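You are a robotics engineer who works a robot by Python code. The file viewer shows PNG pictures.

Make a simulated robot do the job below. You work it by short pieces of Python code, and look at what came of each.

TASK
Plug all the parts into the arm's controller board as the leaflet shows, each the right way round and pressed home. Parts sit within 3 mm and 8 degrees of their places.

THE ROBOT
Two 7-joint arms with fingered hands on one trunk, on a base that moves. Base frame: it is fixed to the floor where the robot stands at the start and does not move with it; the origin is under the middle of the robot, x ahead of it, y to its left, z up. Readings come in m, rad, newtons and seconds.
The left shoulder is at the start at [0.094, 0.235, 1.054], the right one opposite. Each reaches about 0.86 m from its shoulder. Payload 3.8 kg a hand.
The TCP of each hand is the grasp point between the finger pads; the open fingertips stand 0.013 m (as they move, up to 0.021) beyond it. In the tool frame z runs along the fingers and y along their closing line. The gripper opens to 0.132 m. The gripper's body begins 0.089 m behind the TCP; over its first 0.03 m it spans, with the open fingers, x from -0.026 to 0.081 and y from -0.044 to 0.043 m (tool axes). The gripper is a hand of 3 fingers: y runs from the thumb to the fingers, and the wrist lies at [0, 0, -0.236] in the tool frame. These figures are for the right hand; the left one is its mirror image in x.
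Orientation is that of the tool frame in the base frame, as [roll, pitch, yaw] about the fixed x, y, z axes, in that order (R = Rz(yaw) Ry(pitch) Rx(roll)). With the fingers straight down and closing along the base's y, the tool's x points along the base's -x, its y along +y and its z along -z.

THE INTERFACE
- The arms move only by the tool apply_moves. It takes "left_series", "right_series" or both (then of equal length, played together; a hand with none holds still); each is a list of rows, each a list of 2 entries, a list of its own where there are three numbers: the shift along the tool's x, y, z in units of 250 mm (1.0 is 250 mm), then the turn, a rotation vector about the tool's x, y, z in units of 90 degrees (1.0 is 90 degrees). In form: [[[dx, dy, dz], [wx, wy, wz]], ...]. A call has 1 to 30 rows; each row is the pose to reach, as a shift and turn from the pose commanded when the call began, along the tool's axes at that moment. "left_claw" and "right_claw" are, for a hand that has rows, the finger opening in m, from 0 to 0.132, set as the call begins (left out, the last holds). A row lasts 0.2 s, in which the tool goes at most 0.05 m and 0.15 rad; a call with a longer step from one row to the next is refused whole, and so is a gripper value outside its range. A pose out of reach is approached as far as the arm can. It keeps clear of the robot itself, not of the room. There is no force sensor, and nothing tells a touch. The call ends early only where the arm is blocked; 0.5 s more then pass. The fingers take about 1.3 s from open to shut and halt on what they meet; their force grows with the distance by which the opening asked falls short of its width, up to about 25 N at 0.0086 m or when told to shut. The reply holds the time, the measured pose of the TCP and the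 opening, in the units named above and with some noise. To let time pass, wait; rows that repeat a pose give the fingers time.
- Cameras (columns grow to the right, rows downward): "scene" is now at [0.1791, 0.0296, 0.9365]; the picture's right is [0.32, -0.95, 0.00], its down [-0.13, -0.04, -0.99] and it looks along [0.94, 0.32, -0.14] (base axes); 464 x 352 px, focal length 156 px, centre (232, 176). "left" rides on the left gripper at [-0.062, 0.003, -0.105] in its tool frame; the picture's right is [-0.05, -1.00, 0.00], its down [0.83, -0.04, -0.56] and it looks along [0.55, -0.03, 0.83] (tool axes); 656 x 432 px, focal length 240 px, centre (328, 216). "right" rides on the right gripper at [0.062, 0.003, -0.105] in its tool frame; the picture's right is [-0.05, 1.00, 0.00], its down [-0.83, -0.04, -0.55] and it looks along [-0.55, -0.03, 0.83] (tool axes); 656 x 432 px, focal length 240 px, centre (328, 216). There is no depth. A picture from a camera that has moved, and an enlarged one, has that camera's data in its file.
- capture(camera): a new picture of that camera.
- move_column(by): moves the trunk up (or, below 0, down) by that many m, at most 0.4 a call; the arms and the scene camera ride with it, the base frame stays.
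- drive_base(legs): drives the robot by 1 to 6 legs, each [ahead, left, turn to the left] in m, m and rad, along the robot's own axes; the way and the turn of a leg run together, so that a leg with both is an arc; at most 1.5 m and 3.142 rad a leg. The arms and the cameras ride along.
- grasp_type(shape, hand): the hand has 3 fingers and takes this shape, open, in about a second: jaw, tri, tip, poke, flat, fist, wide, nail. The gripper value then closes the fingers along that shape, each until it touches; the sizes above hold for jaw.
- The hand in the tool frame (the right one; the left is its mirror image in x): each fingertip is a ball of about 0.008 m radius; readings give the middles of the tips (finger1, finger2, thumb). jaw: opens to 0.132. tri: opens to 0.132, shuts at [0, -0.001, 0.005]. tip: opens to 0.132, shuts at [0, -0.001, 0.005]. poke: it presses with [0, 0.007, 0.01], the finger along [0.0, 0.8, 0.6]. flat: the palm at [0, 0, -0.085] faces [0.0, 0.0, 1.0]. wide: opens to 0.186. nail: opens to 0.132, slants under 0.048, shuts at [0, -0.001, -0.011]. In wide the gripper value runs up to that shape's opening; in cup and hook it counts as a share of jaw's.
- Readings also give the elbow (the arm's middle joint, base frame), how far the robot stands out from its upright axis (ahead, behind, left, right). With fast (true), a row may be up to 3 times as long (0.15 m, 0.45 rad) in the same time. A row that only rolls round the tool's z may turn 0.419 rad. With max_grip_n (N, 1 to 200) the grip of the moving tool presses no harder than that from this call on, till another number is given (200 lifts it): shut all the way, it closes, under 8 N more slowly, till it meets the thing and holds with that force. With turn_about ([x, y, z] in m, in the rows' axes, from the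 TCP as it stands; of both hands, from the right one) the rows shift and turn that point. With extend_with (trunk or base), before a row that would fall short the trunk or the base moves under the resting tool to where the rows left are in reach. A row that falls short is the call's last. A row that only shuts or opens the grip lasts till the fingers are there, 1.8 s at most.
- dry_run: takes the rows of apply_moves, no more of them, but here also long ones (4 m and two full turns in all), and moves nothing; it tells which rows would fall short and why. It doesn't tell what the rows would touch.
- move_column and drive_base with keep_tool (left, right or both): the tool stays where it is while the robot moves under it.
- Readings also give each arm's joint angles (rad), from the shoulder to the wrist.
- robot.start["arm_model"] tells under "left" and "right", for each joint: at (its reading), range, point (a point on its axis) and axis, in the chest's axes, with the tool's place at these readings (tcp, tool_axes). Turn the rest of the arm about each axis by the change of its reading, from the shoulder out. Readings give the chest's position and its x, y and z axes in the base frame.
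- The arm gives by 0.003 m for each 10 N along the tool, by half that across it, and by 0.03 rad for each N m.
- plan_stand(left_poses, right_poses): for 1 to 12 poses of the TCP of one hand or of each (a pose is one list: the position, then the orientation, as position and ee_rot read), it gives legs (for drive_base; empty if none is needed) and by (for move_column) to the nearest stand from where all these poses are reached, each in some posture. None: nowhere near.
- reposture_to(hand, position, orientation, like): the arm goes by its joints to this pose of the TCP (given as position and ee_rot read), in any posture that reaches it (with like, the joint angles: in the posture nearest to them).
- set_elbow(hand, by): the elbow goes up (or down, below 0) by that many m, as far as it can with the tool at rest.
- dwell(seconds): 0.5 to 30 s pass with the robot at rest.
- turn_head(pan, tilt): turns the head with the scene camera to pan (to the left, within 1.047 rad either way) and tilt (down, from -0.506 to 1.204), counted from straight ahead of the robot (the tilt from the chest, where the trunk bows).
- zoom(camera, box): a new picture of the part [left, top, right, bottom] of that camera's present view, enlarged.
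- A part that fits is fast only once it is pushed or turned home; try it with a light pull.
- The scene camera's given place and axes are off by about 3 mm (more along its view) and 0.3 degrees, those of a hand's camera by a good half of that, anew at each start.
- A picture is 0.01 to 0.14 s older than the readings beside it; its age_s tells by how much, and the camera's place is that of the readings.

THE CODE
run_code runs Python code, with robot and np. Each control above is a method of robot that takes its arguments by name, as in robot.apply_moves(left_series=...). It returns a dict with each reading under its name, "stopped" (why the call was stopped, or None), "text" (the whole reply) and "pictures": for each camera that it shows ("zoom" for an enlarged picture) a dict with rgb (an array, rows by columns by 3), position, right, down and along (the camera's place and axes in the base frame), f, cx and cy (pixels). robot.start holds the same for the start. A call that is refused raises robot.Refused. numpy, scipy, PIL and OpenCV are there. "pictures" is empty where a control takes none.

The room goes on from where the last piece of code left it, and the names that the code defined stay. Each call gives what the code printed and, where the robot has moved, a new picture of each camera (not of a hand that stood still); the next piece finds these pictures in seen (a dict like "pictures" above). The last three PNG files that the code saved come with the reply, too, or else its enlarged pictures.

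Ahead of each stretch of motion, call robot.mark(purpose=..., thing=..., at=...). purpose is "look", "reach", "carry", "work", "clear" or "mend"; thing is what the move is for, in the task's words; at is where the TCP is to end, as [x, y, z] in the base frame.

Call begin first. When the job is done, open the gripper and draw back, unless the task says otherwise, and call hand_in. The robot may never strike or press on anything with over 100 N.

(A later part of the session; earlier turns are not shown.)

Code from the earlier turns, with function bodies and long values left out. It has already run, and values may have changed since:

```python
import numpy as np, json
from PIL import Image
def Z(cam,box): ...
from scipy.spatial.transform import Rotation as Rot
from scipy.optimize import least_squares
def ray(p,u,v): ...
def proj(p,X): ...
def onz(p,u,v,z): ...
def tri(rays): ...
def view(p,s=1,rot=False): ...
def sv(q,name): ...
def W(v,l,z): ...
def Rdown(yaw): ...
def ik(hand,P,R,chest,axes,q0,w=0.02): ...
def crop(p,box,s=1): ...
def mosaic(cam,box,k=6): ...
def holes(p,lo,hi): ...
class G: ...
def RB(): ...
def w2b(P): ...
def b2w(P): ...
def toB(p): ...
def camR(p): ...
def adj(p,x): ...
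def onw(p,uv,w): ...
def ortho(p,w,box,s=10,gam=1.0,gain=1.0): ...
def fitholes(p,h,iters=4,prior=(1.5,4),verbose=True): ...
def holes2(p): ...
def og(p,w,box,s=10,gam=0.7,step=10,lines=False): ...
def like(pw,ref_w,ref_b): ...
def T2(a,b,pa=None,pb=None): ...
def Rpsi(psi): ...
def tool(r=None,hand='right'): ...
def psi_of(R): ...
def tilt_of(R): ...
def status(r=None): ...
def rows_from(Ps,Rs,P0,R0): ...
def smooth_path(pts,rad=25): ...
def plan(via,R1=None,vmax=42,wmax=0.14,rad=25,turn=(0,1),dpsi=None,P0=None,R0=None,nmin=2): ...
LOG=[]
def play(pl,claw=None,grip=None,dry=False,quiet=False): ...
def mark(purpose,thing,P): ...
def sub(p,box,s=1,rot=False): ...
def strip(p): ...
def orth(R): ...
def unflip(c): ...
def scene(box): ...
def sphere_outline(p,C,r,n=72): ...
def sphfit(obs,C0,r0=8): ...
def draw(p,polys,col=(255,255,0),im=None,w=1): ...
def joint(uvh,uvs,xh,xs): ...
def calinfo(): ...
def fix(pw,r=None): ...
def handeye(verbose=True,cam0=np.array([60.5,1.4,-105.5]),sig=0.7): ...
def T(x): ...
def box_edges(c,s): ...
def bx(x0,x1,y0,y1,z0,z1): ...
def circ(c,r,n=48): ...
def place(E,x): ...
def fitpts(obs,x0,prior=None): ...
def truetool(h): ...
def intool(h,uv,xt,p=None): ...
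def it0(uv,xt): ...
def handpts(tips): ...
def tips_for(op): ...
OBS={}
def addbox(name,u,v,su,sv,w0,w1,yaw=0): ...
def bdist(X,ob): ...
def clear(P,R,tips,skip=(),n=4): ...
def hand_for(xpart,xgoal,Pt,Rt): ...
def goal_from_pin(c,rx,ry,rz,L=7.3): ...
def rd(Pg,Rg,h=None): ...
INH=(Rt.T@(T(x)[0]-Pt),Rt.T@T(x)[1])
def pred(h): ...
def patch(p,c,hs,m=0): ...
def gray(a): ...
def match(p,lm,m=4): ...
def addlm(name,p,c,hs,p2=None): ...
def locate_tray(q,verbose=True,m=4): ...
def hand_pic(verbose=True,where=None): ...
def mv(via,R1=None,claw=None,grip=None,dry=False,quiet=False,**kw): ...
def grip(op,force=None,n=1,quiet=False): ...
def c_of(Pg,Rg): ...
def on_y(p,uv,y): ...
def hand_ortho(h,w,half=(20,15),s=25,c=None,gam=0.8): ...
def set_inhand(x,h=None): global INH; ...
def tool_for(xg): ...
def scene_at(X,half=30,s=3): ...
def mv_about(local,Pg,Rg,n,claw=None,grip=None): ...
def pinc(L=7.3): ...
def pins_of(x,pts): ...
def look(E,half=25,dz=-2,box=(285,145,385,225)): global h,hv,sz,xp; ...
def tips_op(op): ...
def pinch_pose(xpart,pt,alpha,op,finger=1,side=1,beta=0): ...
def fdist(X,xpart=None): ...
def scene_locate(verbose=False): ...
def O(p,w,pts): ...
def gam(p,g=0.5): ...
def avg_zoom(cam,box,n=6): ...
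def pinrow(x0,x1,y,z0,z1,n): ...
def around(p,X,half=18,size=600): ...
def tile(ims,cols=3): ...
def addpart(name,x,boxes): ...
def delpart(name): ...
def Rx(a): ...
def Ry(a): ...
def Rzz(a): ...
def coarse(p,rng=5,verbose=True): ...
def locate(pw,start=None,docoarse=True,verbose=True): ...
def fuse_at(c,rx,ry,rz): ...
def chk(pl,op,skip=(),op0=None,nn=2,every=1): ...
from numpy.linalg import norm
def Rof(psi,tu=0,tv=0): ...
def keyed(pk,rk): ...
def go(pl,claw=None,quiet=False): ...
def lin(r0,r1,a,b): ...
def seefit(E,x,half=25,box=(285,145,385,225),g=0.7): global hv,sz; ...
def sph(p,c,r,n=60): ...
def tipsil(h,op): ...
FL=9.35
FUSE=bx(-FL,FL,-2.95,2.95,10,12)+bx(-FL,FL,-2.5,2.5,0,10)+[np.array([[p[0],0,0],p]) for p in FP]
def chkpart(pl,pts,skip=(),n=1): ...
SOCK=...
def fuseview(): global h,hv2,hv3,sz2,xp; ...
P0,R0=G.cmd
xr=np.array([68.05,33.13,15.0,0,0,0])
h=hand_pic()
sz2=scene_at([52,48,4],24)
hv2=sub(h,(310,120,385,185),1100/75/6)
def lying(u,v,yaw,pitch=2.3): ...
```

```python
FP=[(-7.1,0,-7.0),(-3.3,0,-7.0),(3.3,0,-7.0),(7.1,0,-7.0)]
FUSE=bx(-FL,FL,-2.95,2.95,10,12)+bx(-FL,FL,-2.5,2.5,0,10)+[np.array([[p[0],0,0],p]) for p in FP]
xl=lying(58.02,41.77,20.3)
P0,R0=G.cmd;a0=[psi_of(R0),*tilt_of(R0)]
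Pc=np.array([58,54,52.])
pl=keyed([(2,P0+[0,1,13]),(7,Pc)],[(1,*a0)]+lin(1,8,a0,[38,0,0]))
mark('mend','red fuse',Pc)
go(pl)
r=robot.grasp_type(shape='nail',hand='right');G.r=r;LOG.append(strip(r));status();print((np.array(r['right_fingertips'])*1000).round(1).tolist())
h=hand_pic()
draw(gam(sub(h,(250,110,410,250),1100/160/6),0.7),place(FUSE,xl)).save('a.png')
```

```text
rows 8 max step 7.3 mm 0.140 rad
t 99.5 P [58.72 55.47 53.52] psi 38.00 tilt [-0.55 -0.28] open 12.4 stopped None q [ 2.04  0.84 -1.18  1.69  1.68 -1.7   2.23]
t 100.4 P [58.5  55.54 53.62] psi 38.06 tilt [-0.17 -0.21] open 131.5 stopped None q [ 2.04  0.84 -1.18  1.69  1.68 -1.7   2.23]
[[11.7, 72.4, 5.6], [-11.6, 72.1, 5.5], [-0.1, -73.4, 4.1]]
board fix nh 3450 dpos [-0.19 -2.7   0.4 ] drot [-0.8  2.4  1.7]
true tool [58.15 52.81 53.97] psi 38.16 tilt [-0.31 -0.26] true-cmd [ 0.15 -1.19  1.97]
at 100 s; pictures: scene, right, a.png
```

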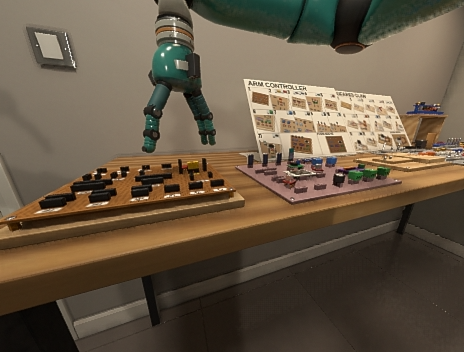

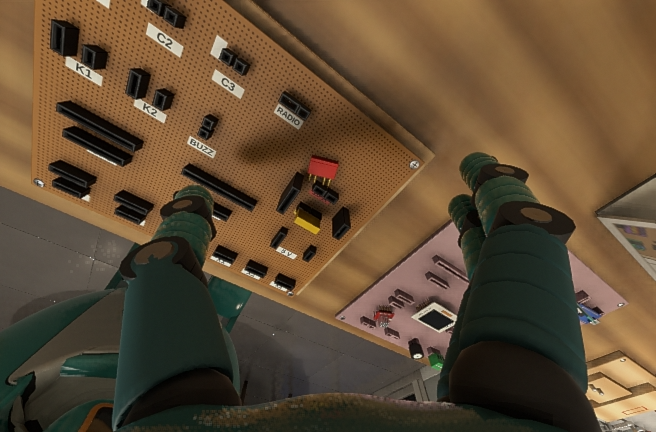

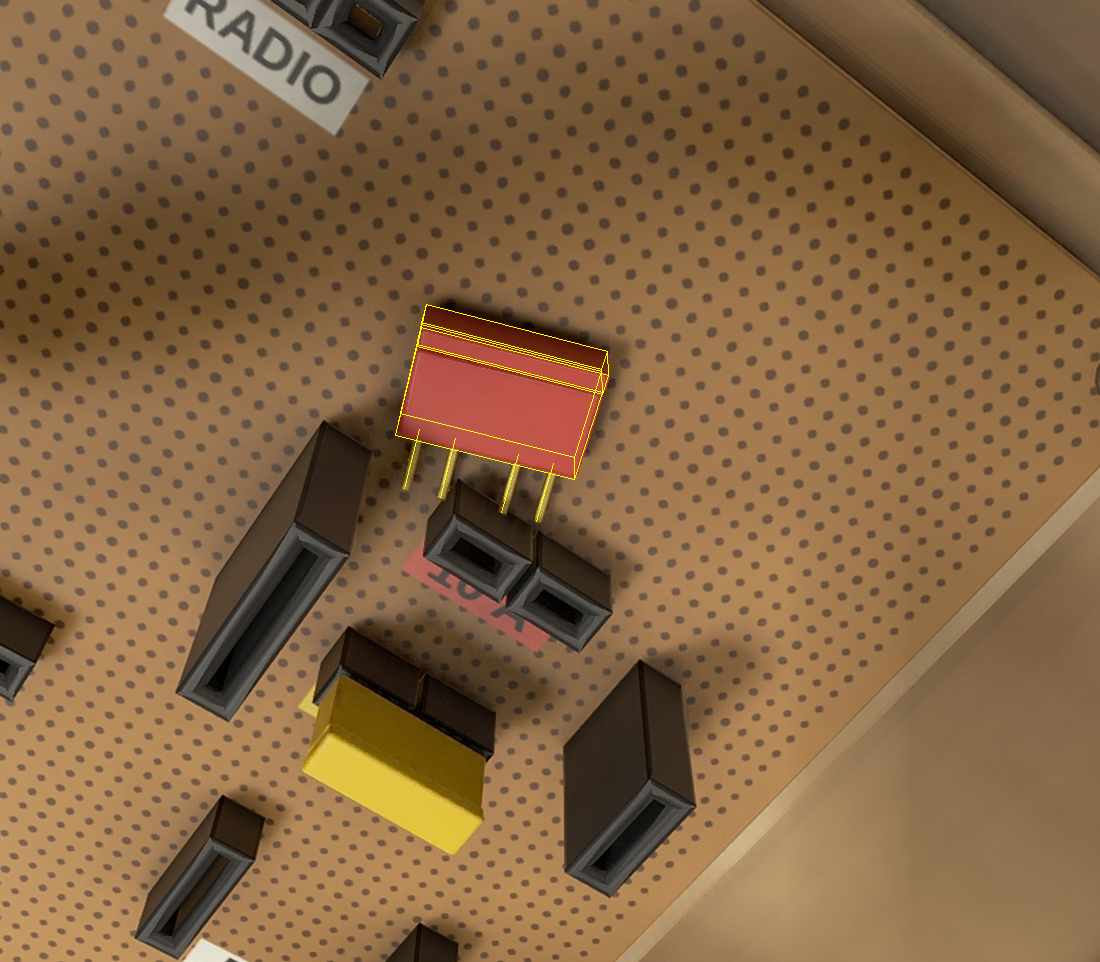

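```python
pB2=h
P0,R0=G.cmd
go(keyed([(6,np.array([53.0,54.0,42.]))],[]),claw=29)
print((np.array(G.r['right_fingertips'])*1000).round(1).tolist())
h=hand_pic();scene_locate()
Pt,Rt=truetool(h)
sz=scene_at(Pt+[0,0,8],52);sv(gam(sz,0.6),'b.png')
hv=sub(h,(250,130,410,260),1200/160/6);sv(gam(hv,0.6),'a.png')
```

```text
rows 6 max step 2.7 mm 0.000 rad
t 103.7 P [52.12 55.44 44.92] psi 38.06 tilt [-0.17 -0.21] open 29.2 stopped None q [ 2.03  0.82 -1.19  1.68  1.66 -1.68  2.23]
[[11.8, 21.4, -10.7], [-12.0, 23.4, -11.1], [-0.3, -23.6, -12.4]]
board fix nh 3059 dpos [ 0.53 -2.06 -1.56] drot [-0.8  2.4  1. ]
true tool [52.45 53.33 43.31] psi 38.11 tilt [-0.31 -0.25] true-cmd [-0.55 -0.67  1.31]
at 104 s; pictures: scene, right, b.png, a.png
```

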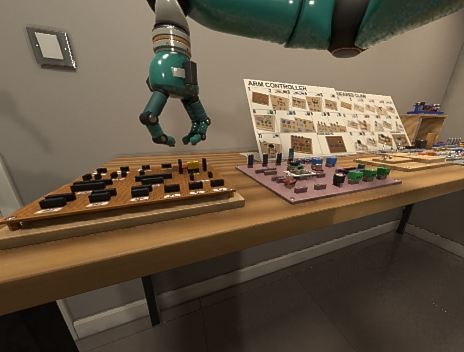

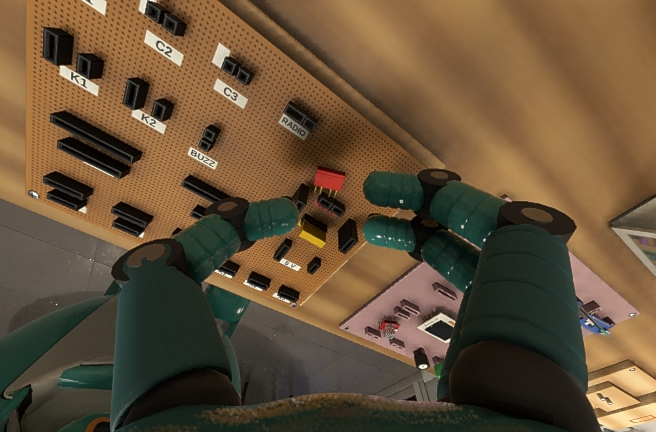

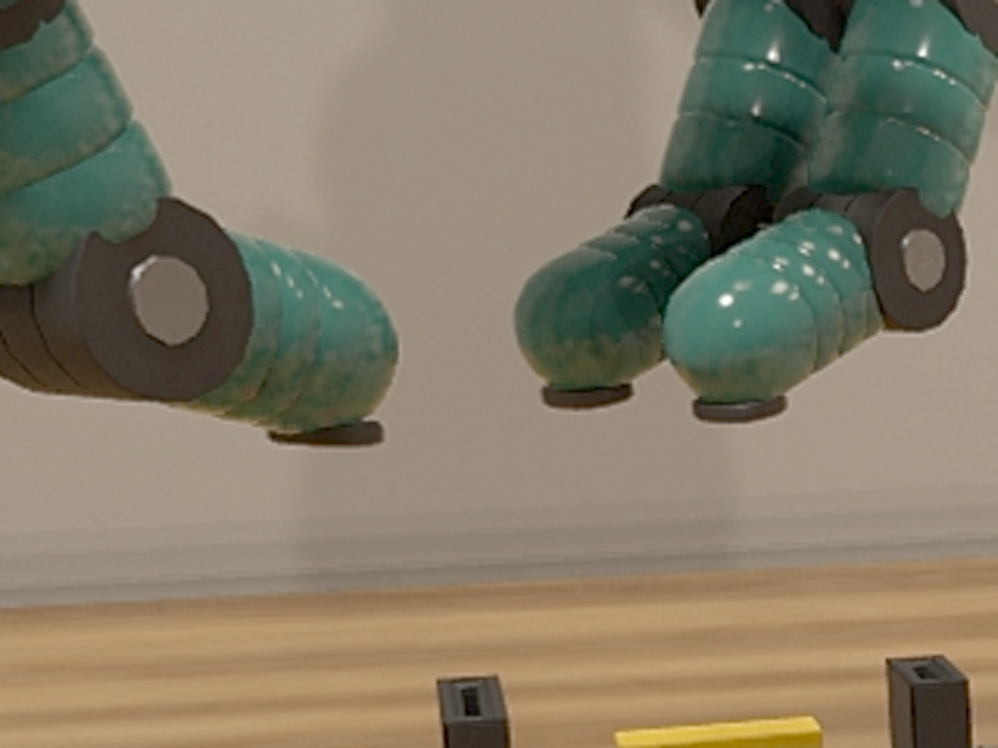

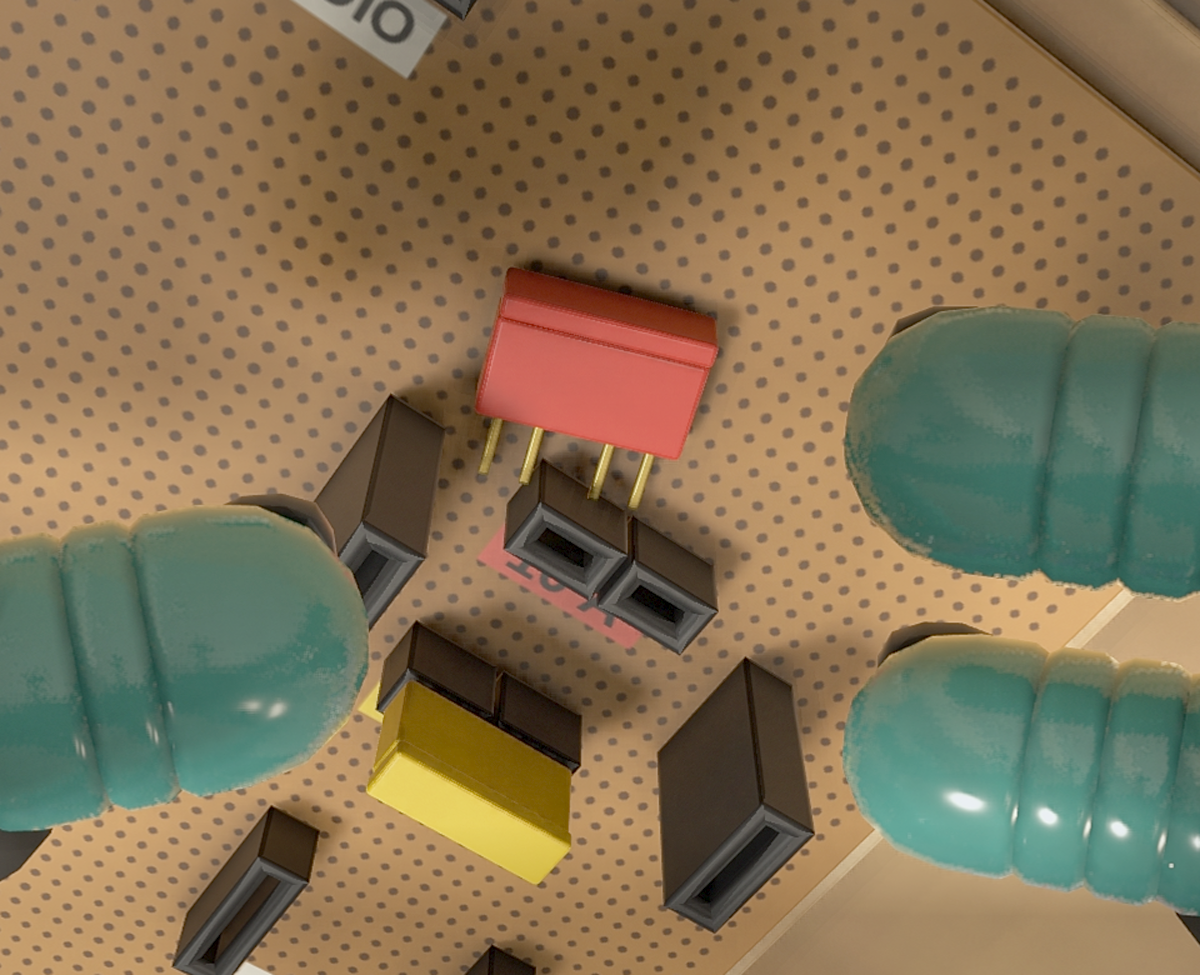

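```python
def fitball(obs,c0,r0):
    def f(x):
        res=[]
        for p,pts in obs:
            for u,v in pts:
                o,d=ray(p,u,v);res.append(norm(np.cross(x[:3]-o,d))-x[3])
        return res
    s=least_squares(f,np.r_[c0,r0]);return s.x,np.std(s.fun)
tp=np.array(G.r['right_fingertips'])*1000
B={}
for nm,t,a,b in (('f1',tp[0],[(845,435),(862,374),(905,336),(868,510),(920,555)],[(514,318),(528,281),(525,358),(550,383)]),
                 ('f2',tp[1],[(842,755),(860,696),(900,660),(865,815),(915,855)],[(663,322),(680,283),(675,362),(705,393)]),
                 ('th',tp[2],[(369,655),(350,577),(300,531),(330,738),(270,782)],[(399,352),(385,305),(350,270),(385,398),(355,420)])):
    x,e=fitball([(hv,a),(sz,b)],Pt+Rt@t,8);B[nm]=x;print(nm,(Rt.T@(x[:3]-Pt)).round(2),'r %.2f e %.2f'%(x[3],e))
ims=[]
def disc(c,r,Rt,z): return (np.c_[r*np.cos(np.linspace(0,2*np.pi,40)),r*np.sin(np.linspace(0,2*np.pi,40)),np.zeros(40)+z])@Rt.T+c
E=[]
for nm,ah,rr,z0,z1 in (('f1',0.3,4.9,7.8,9.6),('f2',0.3,4.9,7.8,9.6),('th',2.0,5.6,8.6,10.5)):
    c=B[nm][:3]+Rt@np.array([0,ah*(1 if nm=='th' else -1),0]);E+=[disc(c,rr,Rt,z0),disc(c,rr,Rt,z1)]
s2=crop(sz,(220,230,840,470),2);draw(gam(s2,0.5),E).save('b.png')
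draw(gam(hv,0.5),E).save('a.png')
```

```text
f1 [ 11.64  22.01 -11.26] r 7.31 e 0.08
f2 [-11.15  22.4  -11.56] r 7.12 e 0.10
th [ -0.06 -23.07 -12.44] r 8.42 e 0.12
at 104 s; pictures: b.png, a.png
```

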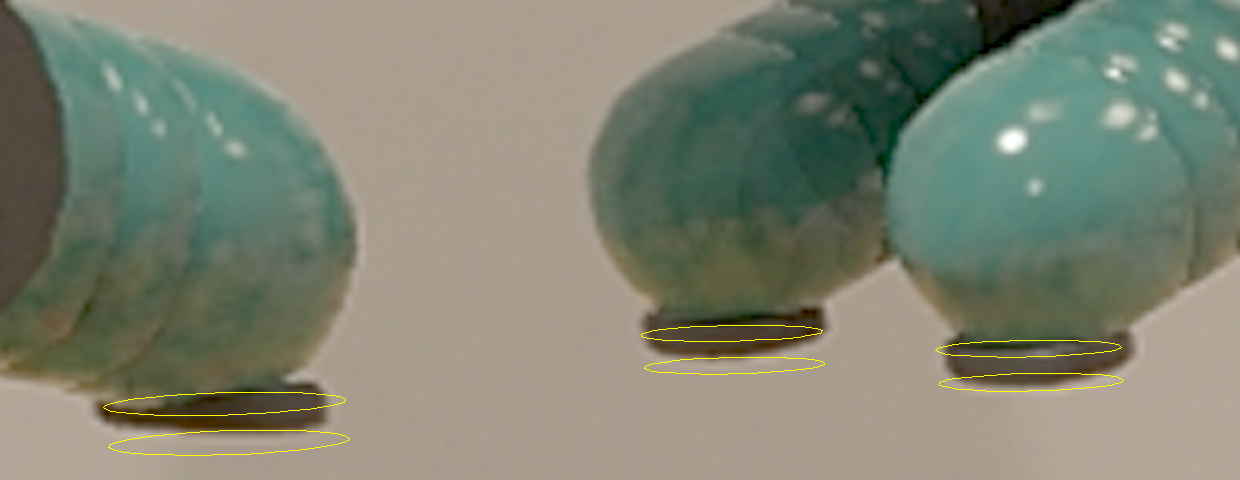

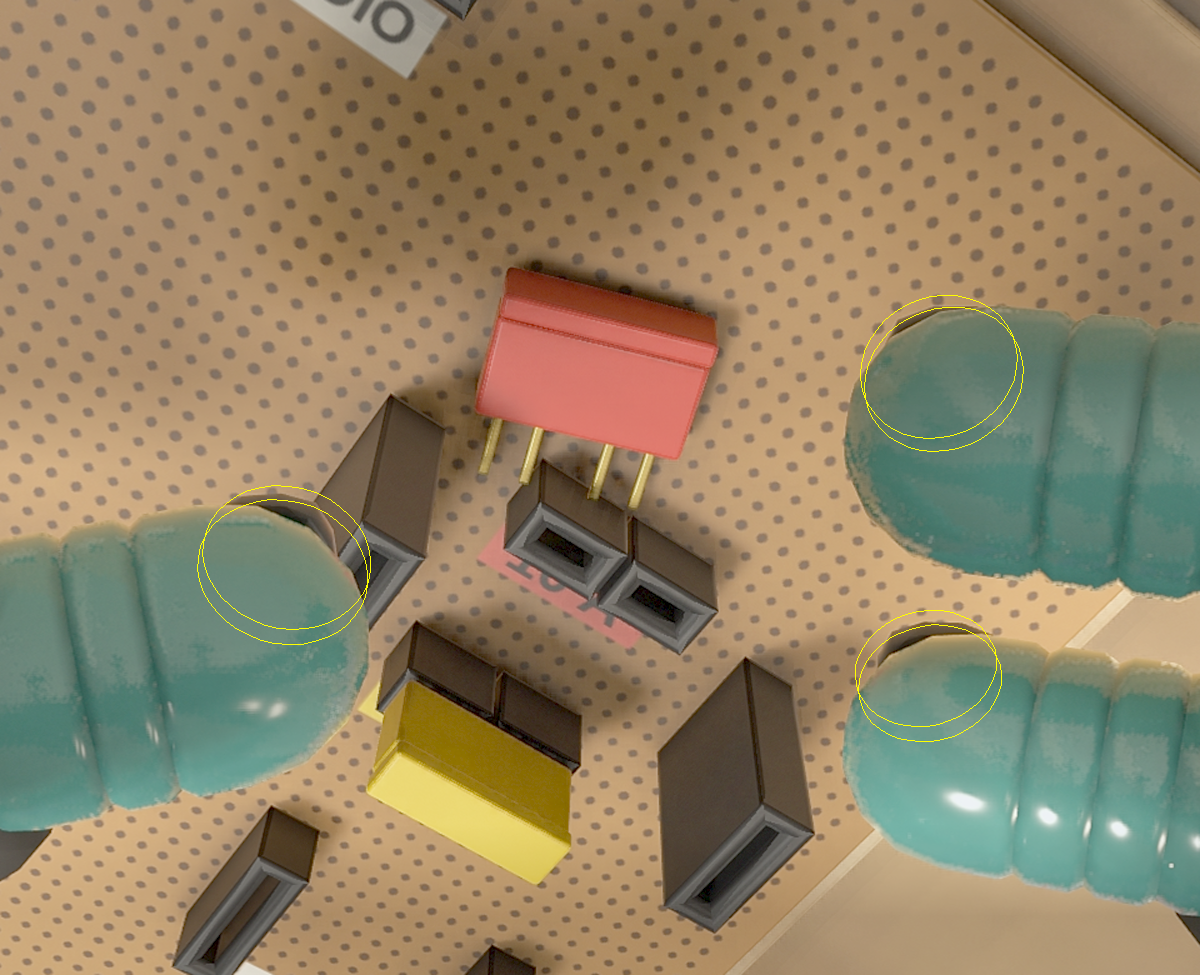

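```python
print({k:(OBS[k][0].round(1).tolist(),OBS[k][1].round(1).tolist()) for k in ('sdispL','sdispR','sF10','yellow','sRAD')})
a=og(pB2,23.5,(38,6,56,38),24,0.5,lines=True,step=2);b=og(pB2,23.5,(82,6,100,38),24,0.5,lines=True,step=2);tile([a,b],2).save('c.png')
t,Rp=T(xl);M=t+Rp@np.array([-0.15,0,8.0])
Rg=Rof(41,0,0);Pg=M-Rg@np.array([-5.65,-0.4,0]);Pg[2]=3.5;print(Pg.round(2))
for op in (25,15):
    yd=op+16.3
    for nm,c,r_ in (('th',[0,-yd/2-0.4,-12.4],8.5),('f2',[-11.3,yd/2-0.4,-11.4],7.7)):
        X=Pg+Rg@np.array(c);X[2]=9.5
        print(op,nm,X.round(1),[ (k,round(float(bdist(X[None],OBS[k])[0]-r_),1)) for k in ('sdispL','sF10','sdispR')])
Pc,Rc=c_of(Pg,Rg);P0,R0=G.cmd
pl=keyed([(2,np.r_[Pc[:2],30]),(6,Pc)],lin(0,2,[psi_of(R0),*tilt_of(R0)],[psi_of(Rc),*tilt_of(Rc)]))
print(robot.dry_run(right_series=rows_from(*pl))['text'])
```

```text
{'sdispL': ([46.0, 22.0, 11.8], [2.9, 11.4, 11.8]), 'sdispR': ([90.0, 22.0, 11.8], [2.9, 7.2, 11.8]), 'sF10': ([68.0, 33.0, 4.2], [9.8, 2.9, 4.2]), 'yellow': ([68.0, 11.1, 14.5], [9.6, 2.9, 6.0]), 'sRAD': ([20.0, 70.0, 4.2], [9.2, 2.9, 4.2])}
[51.7  53.74  3.5 ]
25 th [35.8 39.9  9.5] [('sdispL', 1.3), ('sF10', 14.3), ('sdispR', 43.9)]
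25 f2 [74.4 58.5  9.5] [('sdispL', 28.1), ('sF10', 14.9), ('sdispR', 24.2)]
15 th [39.6 43.2  9.5] [('sdispL', 2.0), ('sF10', 11.5), ('sdispR', 41.0)]
15 f2 [70.6 55.2  9.5] [('sdispL', 23.1), ('sF10', 11.6), ('sdispR', 23.1)]
rows 6 max step 9.2 mm 0.025 rad
every row is in reach
right fingertips at the last pose, as now bent (base frame): [[0.741, 0.351, 0.859], [0.721, 0.338, 0.859], [0.707, 0.384, 0.86]]
at 104 s; pictures: scene, c.png
```

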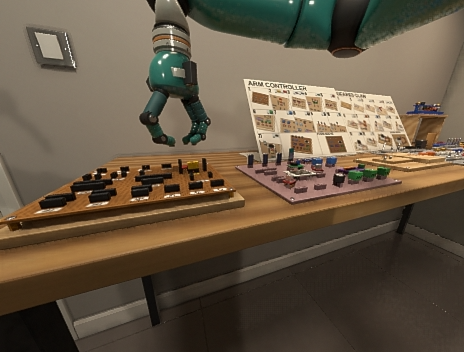

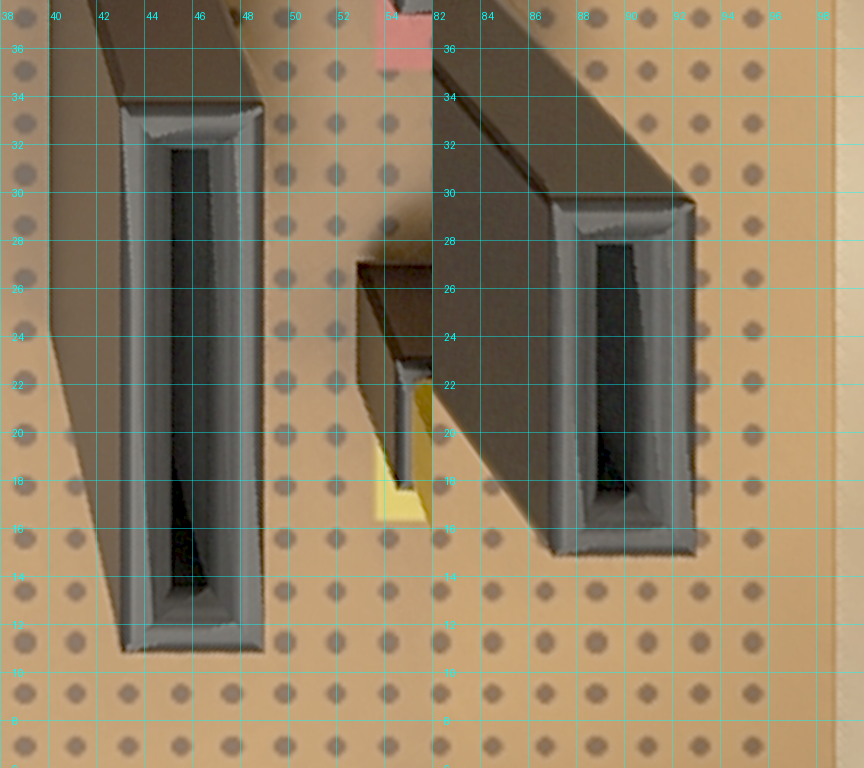

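```python
OBS['sdispL']=(np.array([46.0,22.2,11.75]),np.array([2.95,11.35,11.75]),0);OBS['sdispR']=(np.array([90.0,22.2,11.75]),np.array([3.0,7.4,11.75]),0)
M=t+Rp@np.array([-0.15,0,8.3]);Rg=Rof(40.5,0,0);Pg=M-Rg@np.array([-5.65,-0.4,0]);Pg[2]=3.5;Ppick=Pg.copy();Rpick=Rg
Pc,Rc=c_of(Pg,Rg);P0,R0=G.cmd
pl=keyed([(2,np.r_[Pc[:2],30]),(6,Pc)],lin(0,2,[psi_of(R0),*tilt_of(R0)],[psi_of(Rc),*tilt_of(Rc)]))
mark('reach','red fuse',np.r_[Pc[:2],-4.4])
go(pl,claw=25)
h=hand_pic();print((np.array(G.r['right_fingertips'])*1000).round(1).tolist(),'goal',Pg.round(2))
seefit(FUSE,xl,half=35,box=(270,140,400,250))
```

```text
rows 6 max step 9.2 mm 0.021 rad
t 105.2 P [52.4  56.2   3.12] psi 40.18 tilt [-0.19 -0.01] open 23.5 stopped None q [ 1.97  0.8  -1.22  1.7   1.6  -1.63  2.2 ]
board fix nh 2387 dpos [-0.72 -2.33  0.28] drot [-0.  -0.5  0.3]
true tool [51.75 53.88  3.41] psi 40.20 tilt [-0.16 -0.01] true-cmd [-0.44 -0.83  1.22]
[[12.1, 19.9, -10.9], [-12.4, 19.9, -10.0], [0.1, -21.2, -11.9]] goal [51.64 54.05  3.5 ]
at 105 s; pictures: scene, right, a.png, b.png
```

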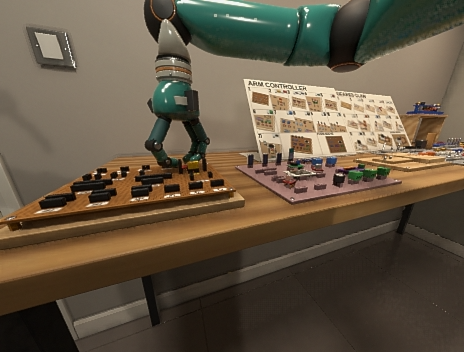

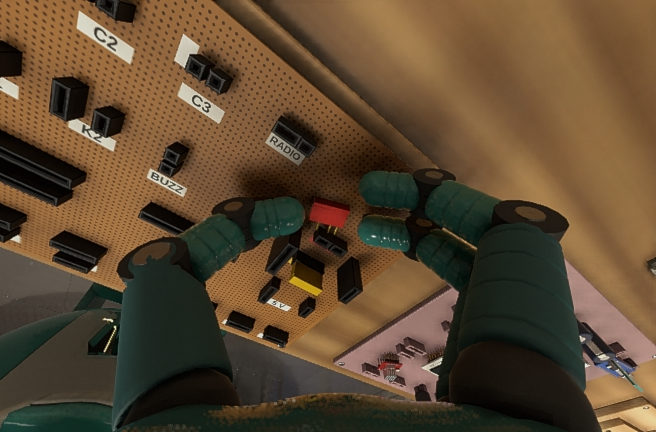

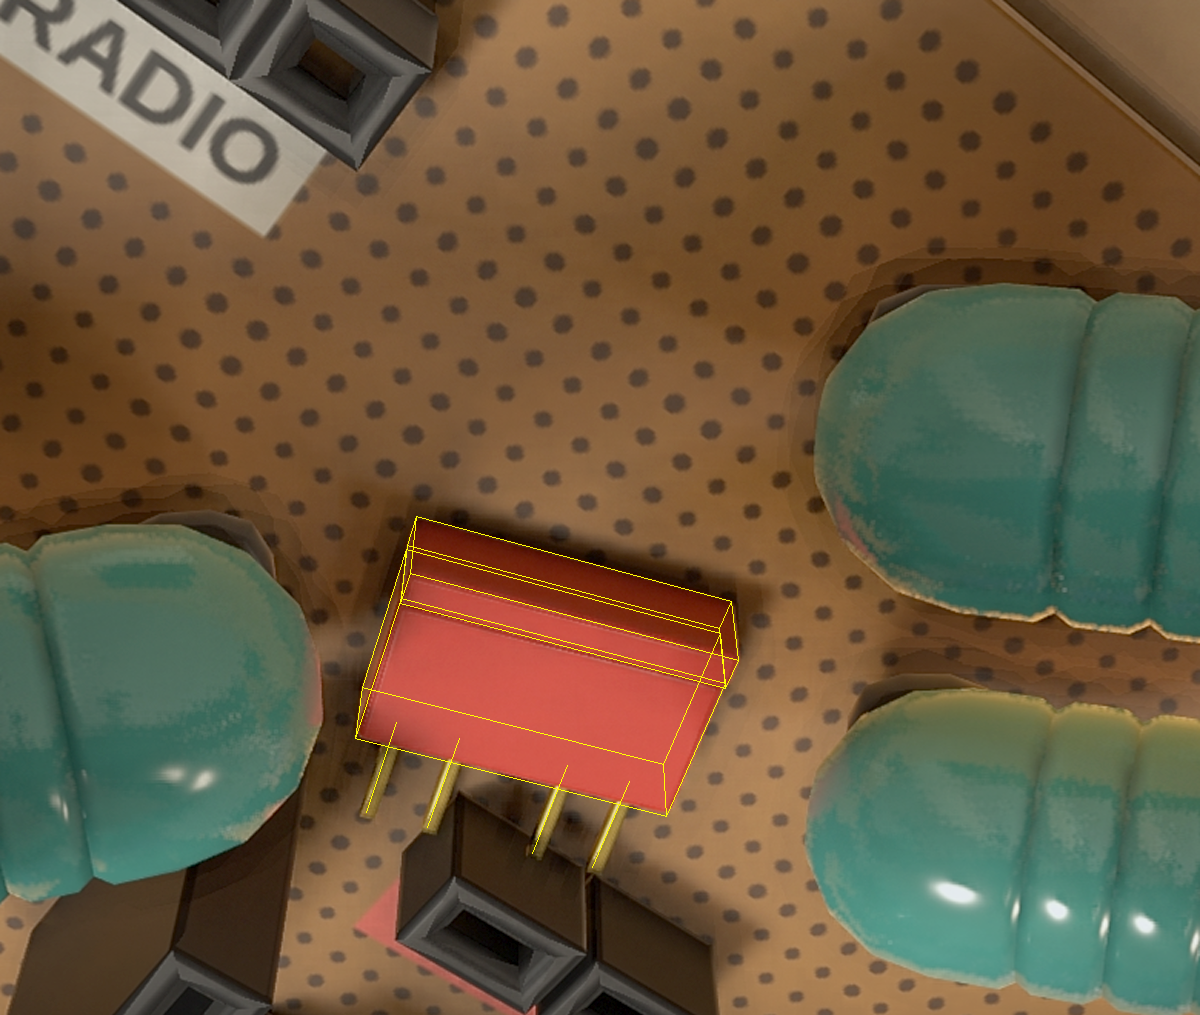

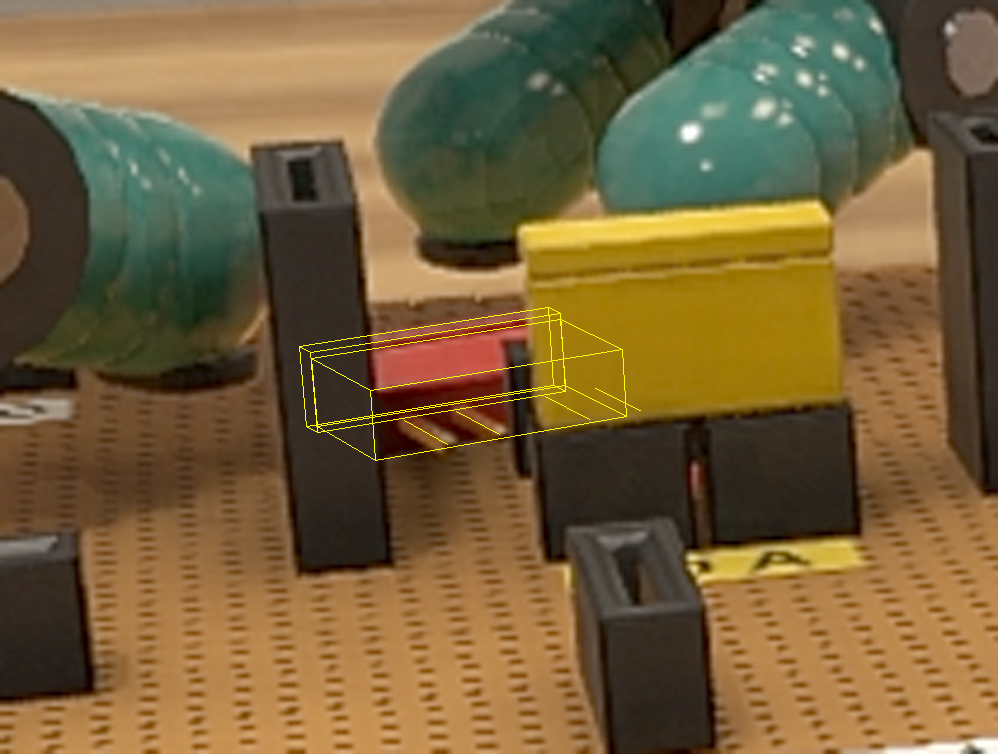

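```python
go(keyed([(3,G.cmd[0]+[0,0,-6.3])],[]),quiet=True)
grip(0,force=4.5,n=1)
h=hand_pic()
seefit(FUSE,xl,half=35,box=(280,150,390,250))
```

```text
rows 3 max step 3.0 mm 0.000 rad
t 107.2 P [52.57 55.22 -2.28] psi 40.18 tilt [-0.19 -0.01] open 10.3 stopped None q [ 1.96  0.8  -1.22  1.7   1.59 -1.62  2.2 ]
tips [[12.2, 6.7, -8.6], [-11.7, 13.6, -10.6], [0.4, -17.7, -12.4]]
board fix nh 2194 dpos [-1.08 -1.41  0.85] drot [ 0.5 -0.1  0.4]
true tool [51.52 53.87 -1.46] psi 40.20 tilt [-0.18  0.02] true-cmd [-0.67 -0.84  2.65]
at 107 s; pictures: scene, right, a.png, b.png
```

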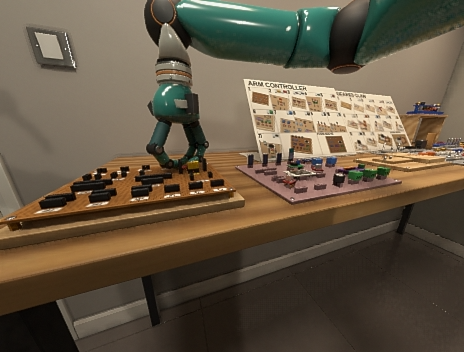

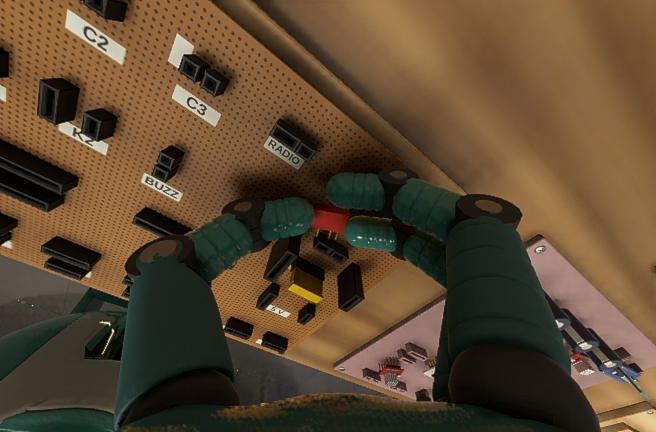

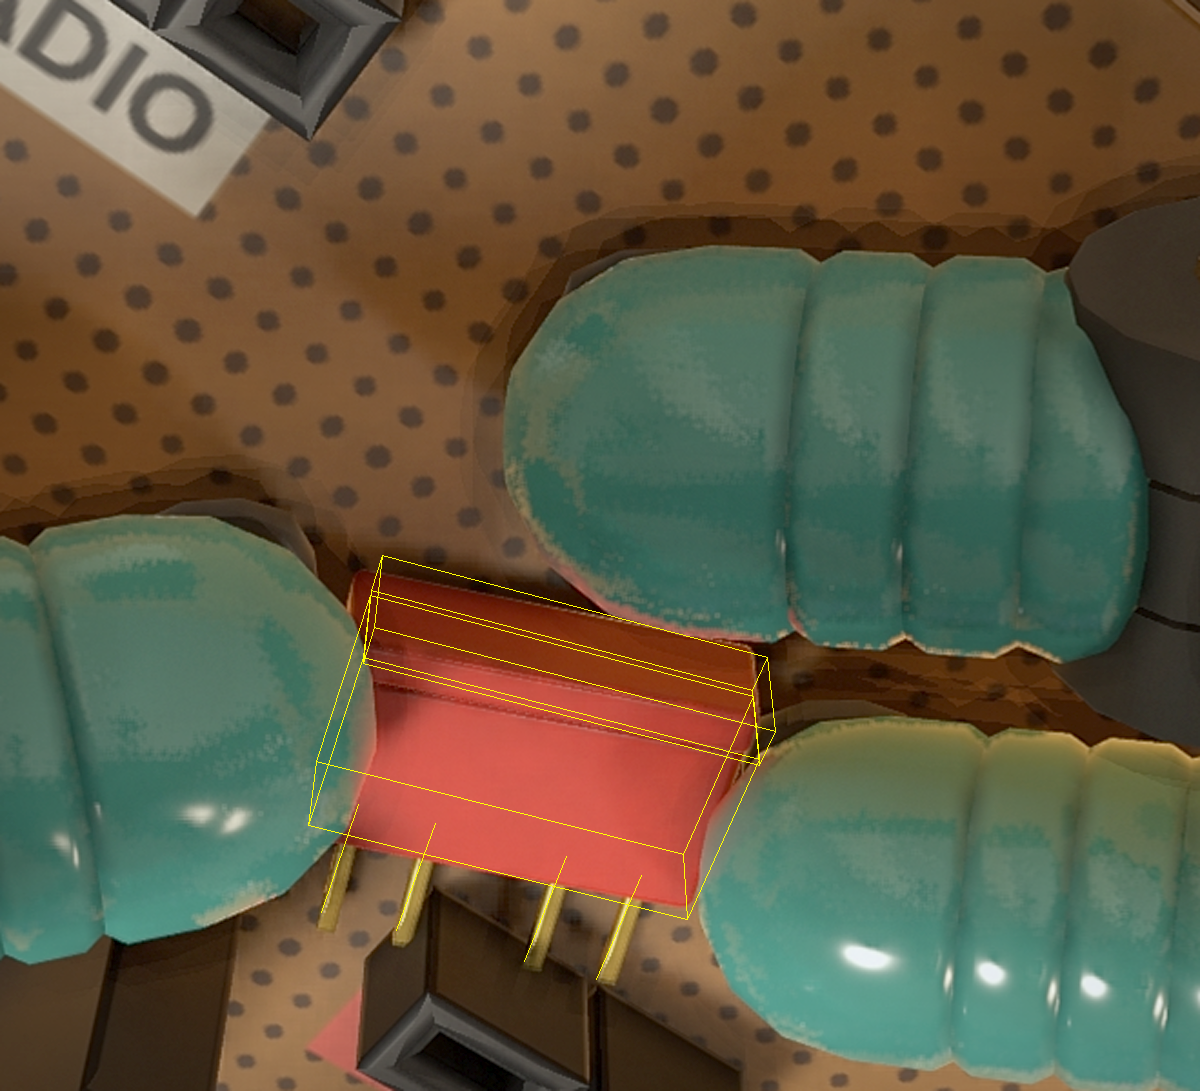

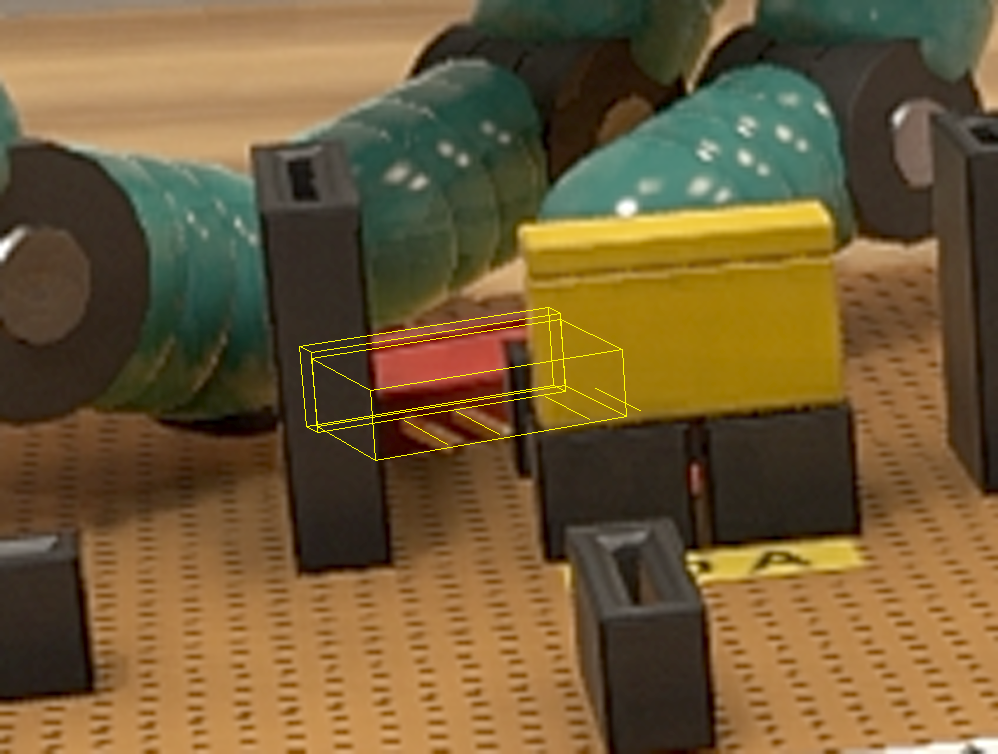

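```python
P0,R0=G.cmd
piv=np.array([-9,7,-6.8]);R1=R0@Rot.from_rotvec([-0.069,0.070,0]).as_matrix();P1=P0+R0@piv-R1@piv+[0,0,0.2]
Rm=R0@Rot.from_rotvec([-0.035,0.035,0]).as_matrix();Pm=P0+R0@piv-Rm@piv+[0,0,0.1]
Ps=np.array([Pm,P1,P1,P1+[0,0,2.5],P1+[0,0,7],P1+[0,0,11]]);Rs=[Rm,R1,R1,R1,R1,R1]
mark('carry','red fuse',Ps[-1])
go((Ps,Rs,P0,R0))
h=hand_pic();print((np.array(G.r['right_fingertips'])*1000).round(1).tolist())
xq=xl.copy();xq[2]+=9.5
seefit(FUSE,xq,half=28,box=(290,165,380,240))
```

```text
t 109.0 P [53.07 55.81  8.22] psi 40.07 tilt [0.77 5.6 ] open 6.3 stopped None q [ 2.02  0.83 -1.25  1.78  1.55 -1.6   2.28]
board fix nh 2317 dpos [-0.75 -0.96  0.49] drot [-1.1  2.4 -0.5]
true tool [52.04 54.71  8.65] psi 40.04 tilt [0.63 5.54] true-cmd [-0.2  -0.66  1.37]
[[11.5, 2.9, -11.8], [-12.3, 13.3, -10.1], [0.2, -16.6, -12.6]]
at 109 s; pictures: scene, right, a.png, b.png
```

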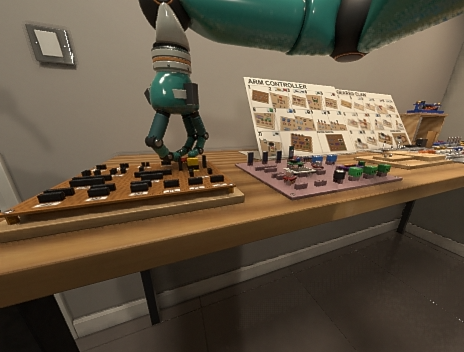

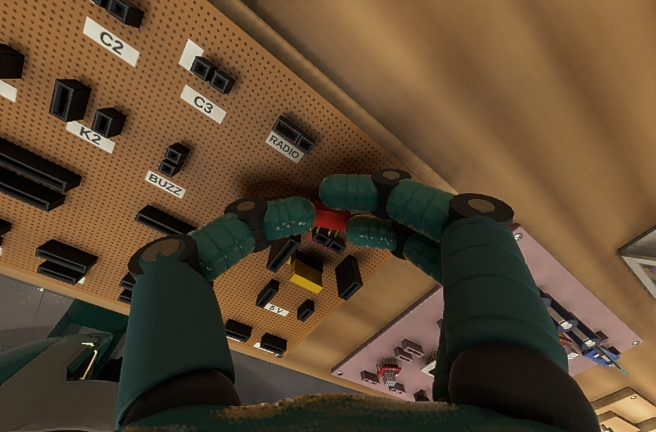

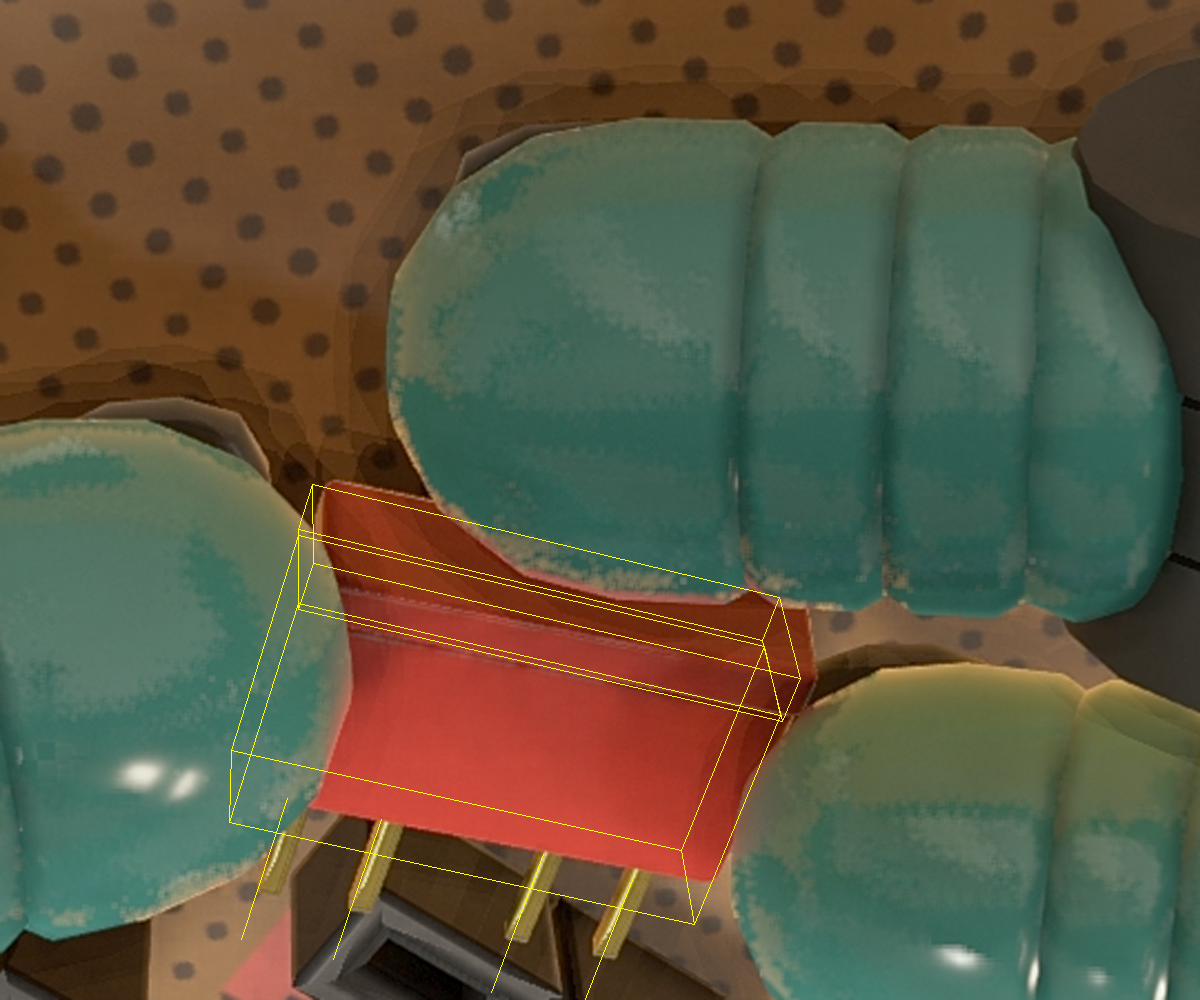

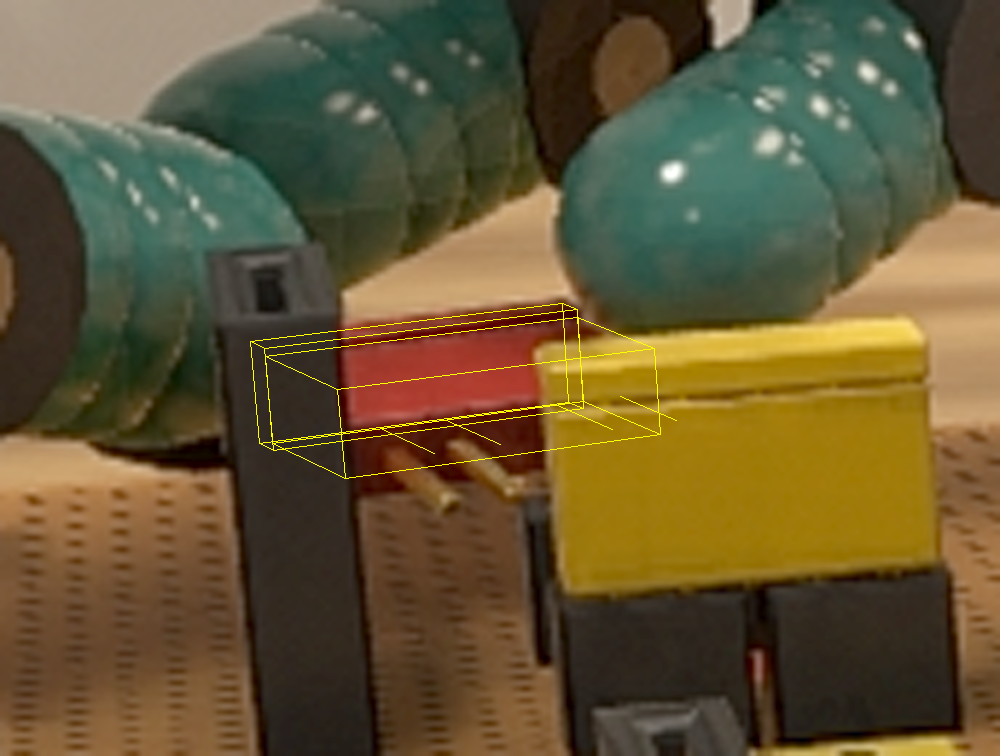

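```python
obs=[(hv,[(-FL,2.95,12),(FL,-2.95,12),(FL,-2.5,0)]+FP,[(327,478),(821,682),(713,885),(268,890),(360,908),(516,939),(602,954)]),
     (sz,[FP[0],FP[1],(-7.1,0,0),(-3.3,0,0)],[(450,504),(513,493),(390,450),(457,440)])]
x,r=fitpts(obs,xq);print(x.round(2),np.round(r,2));set_inhand(x);print(INH[1].round(3))
draw(gam(hv,0.7),place(FUSE,x)).save('a.png')
Pt,Rt=truetool(h);tp=np.array(G.r['right_fingertips'])*1000;t,Rp=T(x)
for a in tp: print('tip in fuse frame',(Rp.T@(Pt+Rt@a-t)).round(1))
print('pins dir',(-Rp[:,2]).round(3))
def perch(lean,depth,v=22.2):
    Rf=Rzz(90)@Rx(-lean);c=np.array([46.0,v,23.5-depth])
    return np.r_[c+Rf@np.array([0,0,7.0]),Rot.from_matrix(Rf).as_euler('xyz',degrees=True)]
for lean in (10,15,25):
    xg=perch(lean,2.5);Pg,Rg=tool_for(xg);print(lean,Pg.round(1),'z',Rg[:,2].round(2),'x',Rg[:,0].round(2),'wrist',(Pg-236*Rg[:,2]).round(0),[(Pg+Rg@a).round(1).tolist() for a in tp])
    Pc,Rc=c_of(Pg,Rg);P0,R0=G.cmd
    rv=Rot.from_matrix(R0.T@Rc).as_rotvec();print('turn',np.degrees(norm(rv)))
    Ps=np.array([P0+(Pc-P0)*e+[0,0,25*np.sin(np.pi*e)] for e in np.linspace(0.1,1,10)]);Rs=[R0@Rot.from_rotvec(rv*e).as_matrix() for e in np.linspace(0.1,1,10)]
    print(robot.dry_run(right_series=rows_from(Ps,Rs,P0,R0))['text'][:400])
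```

```text
[ 58.41  42.78  10.42 -76.93   0.93  21.88] [ 0.06  0.07 -0.15  0.01  0.01  0.23  0.02  0.02 -0.01 -0.05 -0.02 -0.17  0.07 -0.13 -0.08 -0.25  0.03 -0.12  0.1   0.11 -0.05  0.22]
in hand [-13.08  -2.67  -2.85]
[[-0.316  0.154  0.936]
 [ 0.947 -0.014  0.322]
 [ 0.062  0.988 -0.141]]
tip in fuse frame [-3.1 -5.1 26.1]
tip in fuse frame [14.4 -7.3  6.9]
tip in fuse frame [-18.   -7.4   9.3]
pins dir [ 0.36  -0.905 -0.226]
10 [37.9 20.8 39.6] z [-0.95  0.06 -0.31] x [-0.31 -0.32  0.9 ] wrist [262.   6. 113.] [[45.3, 19.1, 54.5], [50.7, 36.6, 36.0], [50.5, 4.2, 38.4]]
turn 92.16759349040416
every row is in reach
right fingertips at the last pose, as now bent (base frame): [[0.686, 0.376, 0.9], [0.703, 0.368, 0.881], [0.672, 0.374, 0.883]]
15 [36.3 20.8 38.8] z [-0.92  0.06 -0.39] x [-0.39 -0.32  0.86] wrist [253.   6. 131.] [[42.4, 19.1, 54.3], [49.4, 36.6, 36.3], [48.9, 4.2, 38.7]]
turn 89.08875424290405
every row is in reach
right fingertips at the last pose, as now bent (base frame): [[0.687, 0.379, 0.9], [0.704, 0.369, 0.882], [0.672, 0.376, 0.883]]
25 [33.3 20.8 36.8] z [-0.84  0.06 -0.55] x [-0.54 -0.32  0.78] wrist [231.   6. 166.] [[36.7, 19.1, 53.1], [46.7, 36.6, 36.7], [45.8, 4.2, 38.9]]
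turn 83.37089388961344
every row is in reach
right fingertips at the last pose, as now bent (base frame): [[0.688, 0.385, 0.898], [0.704, 0.372, 0.882], [0.673, 0.379, 0.883]]
at 109 s; pictures: scene, a.png
```

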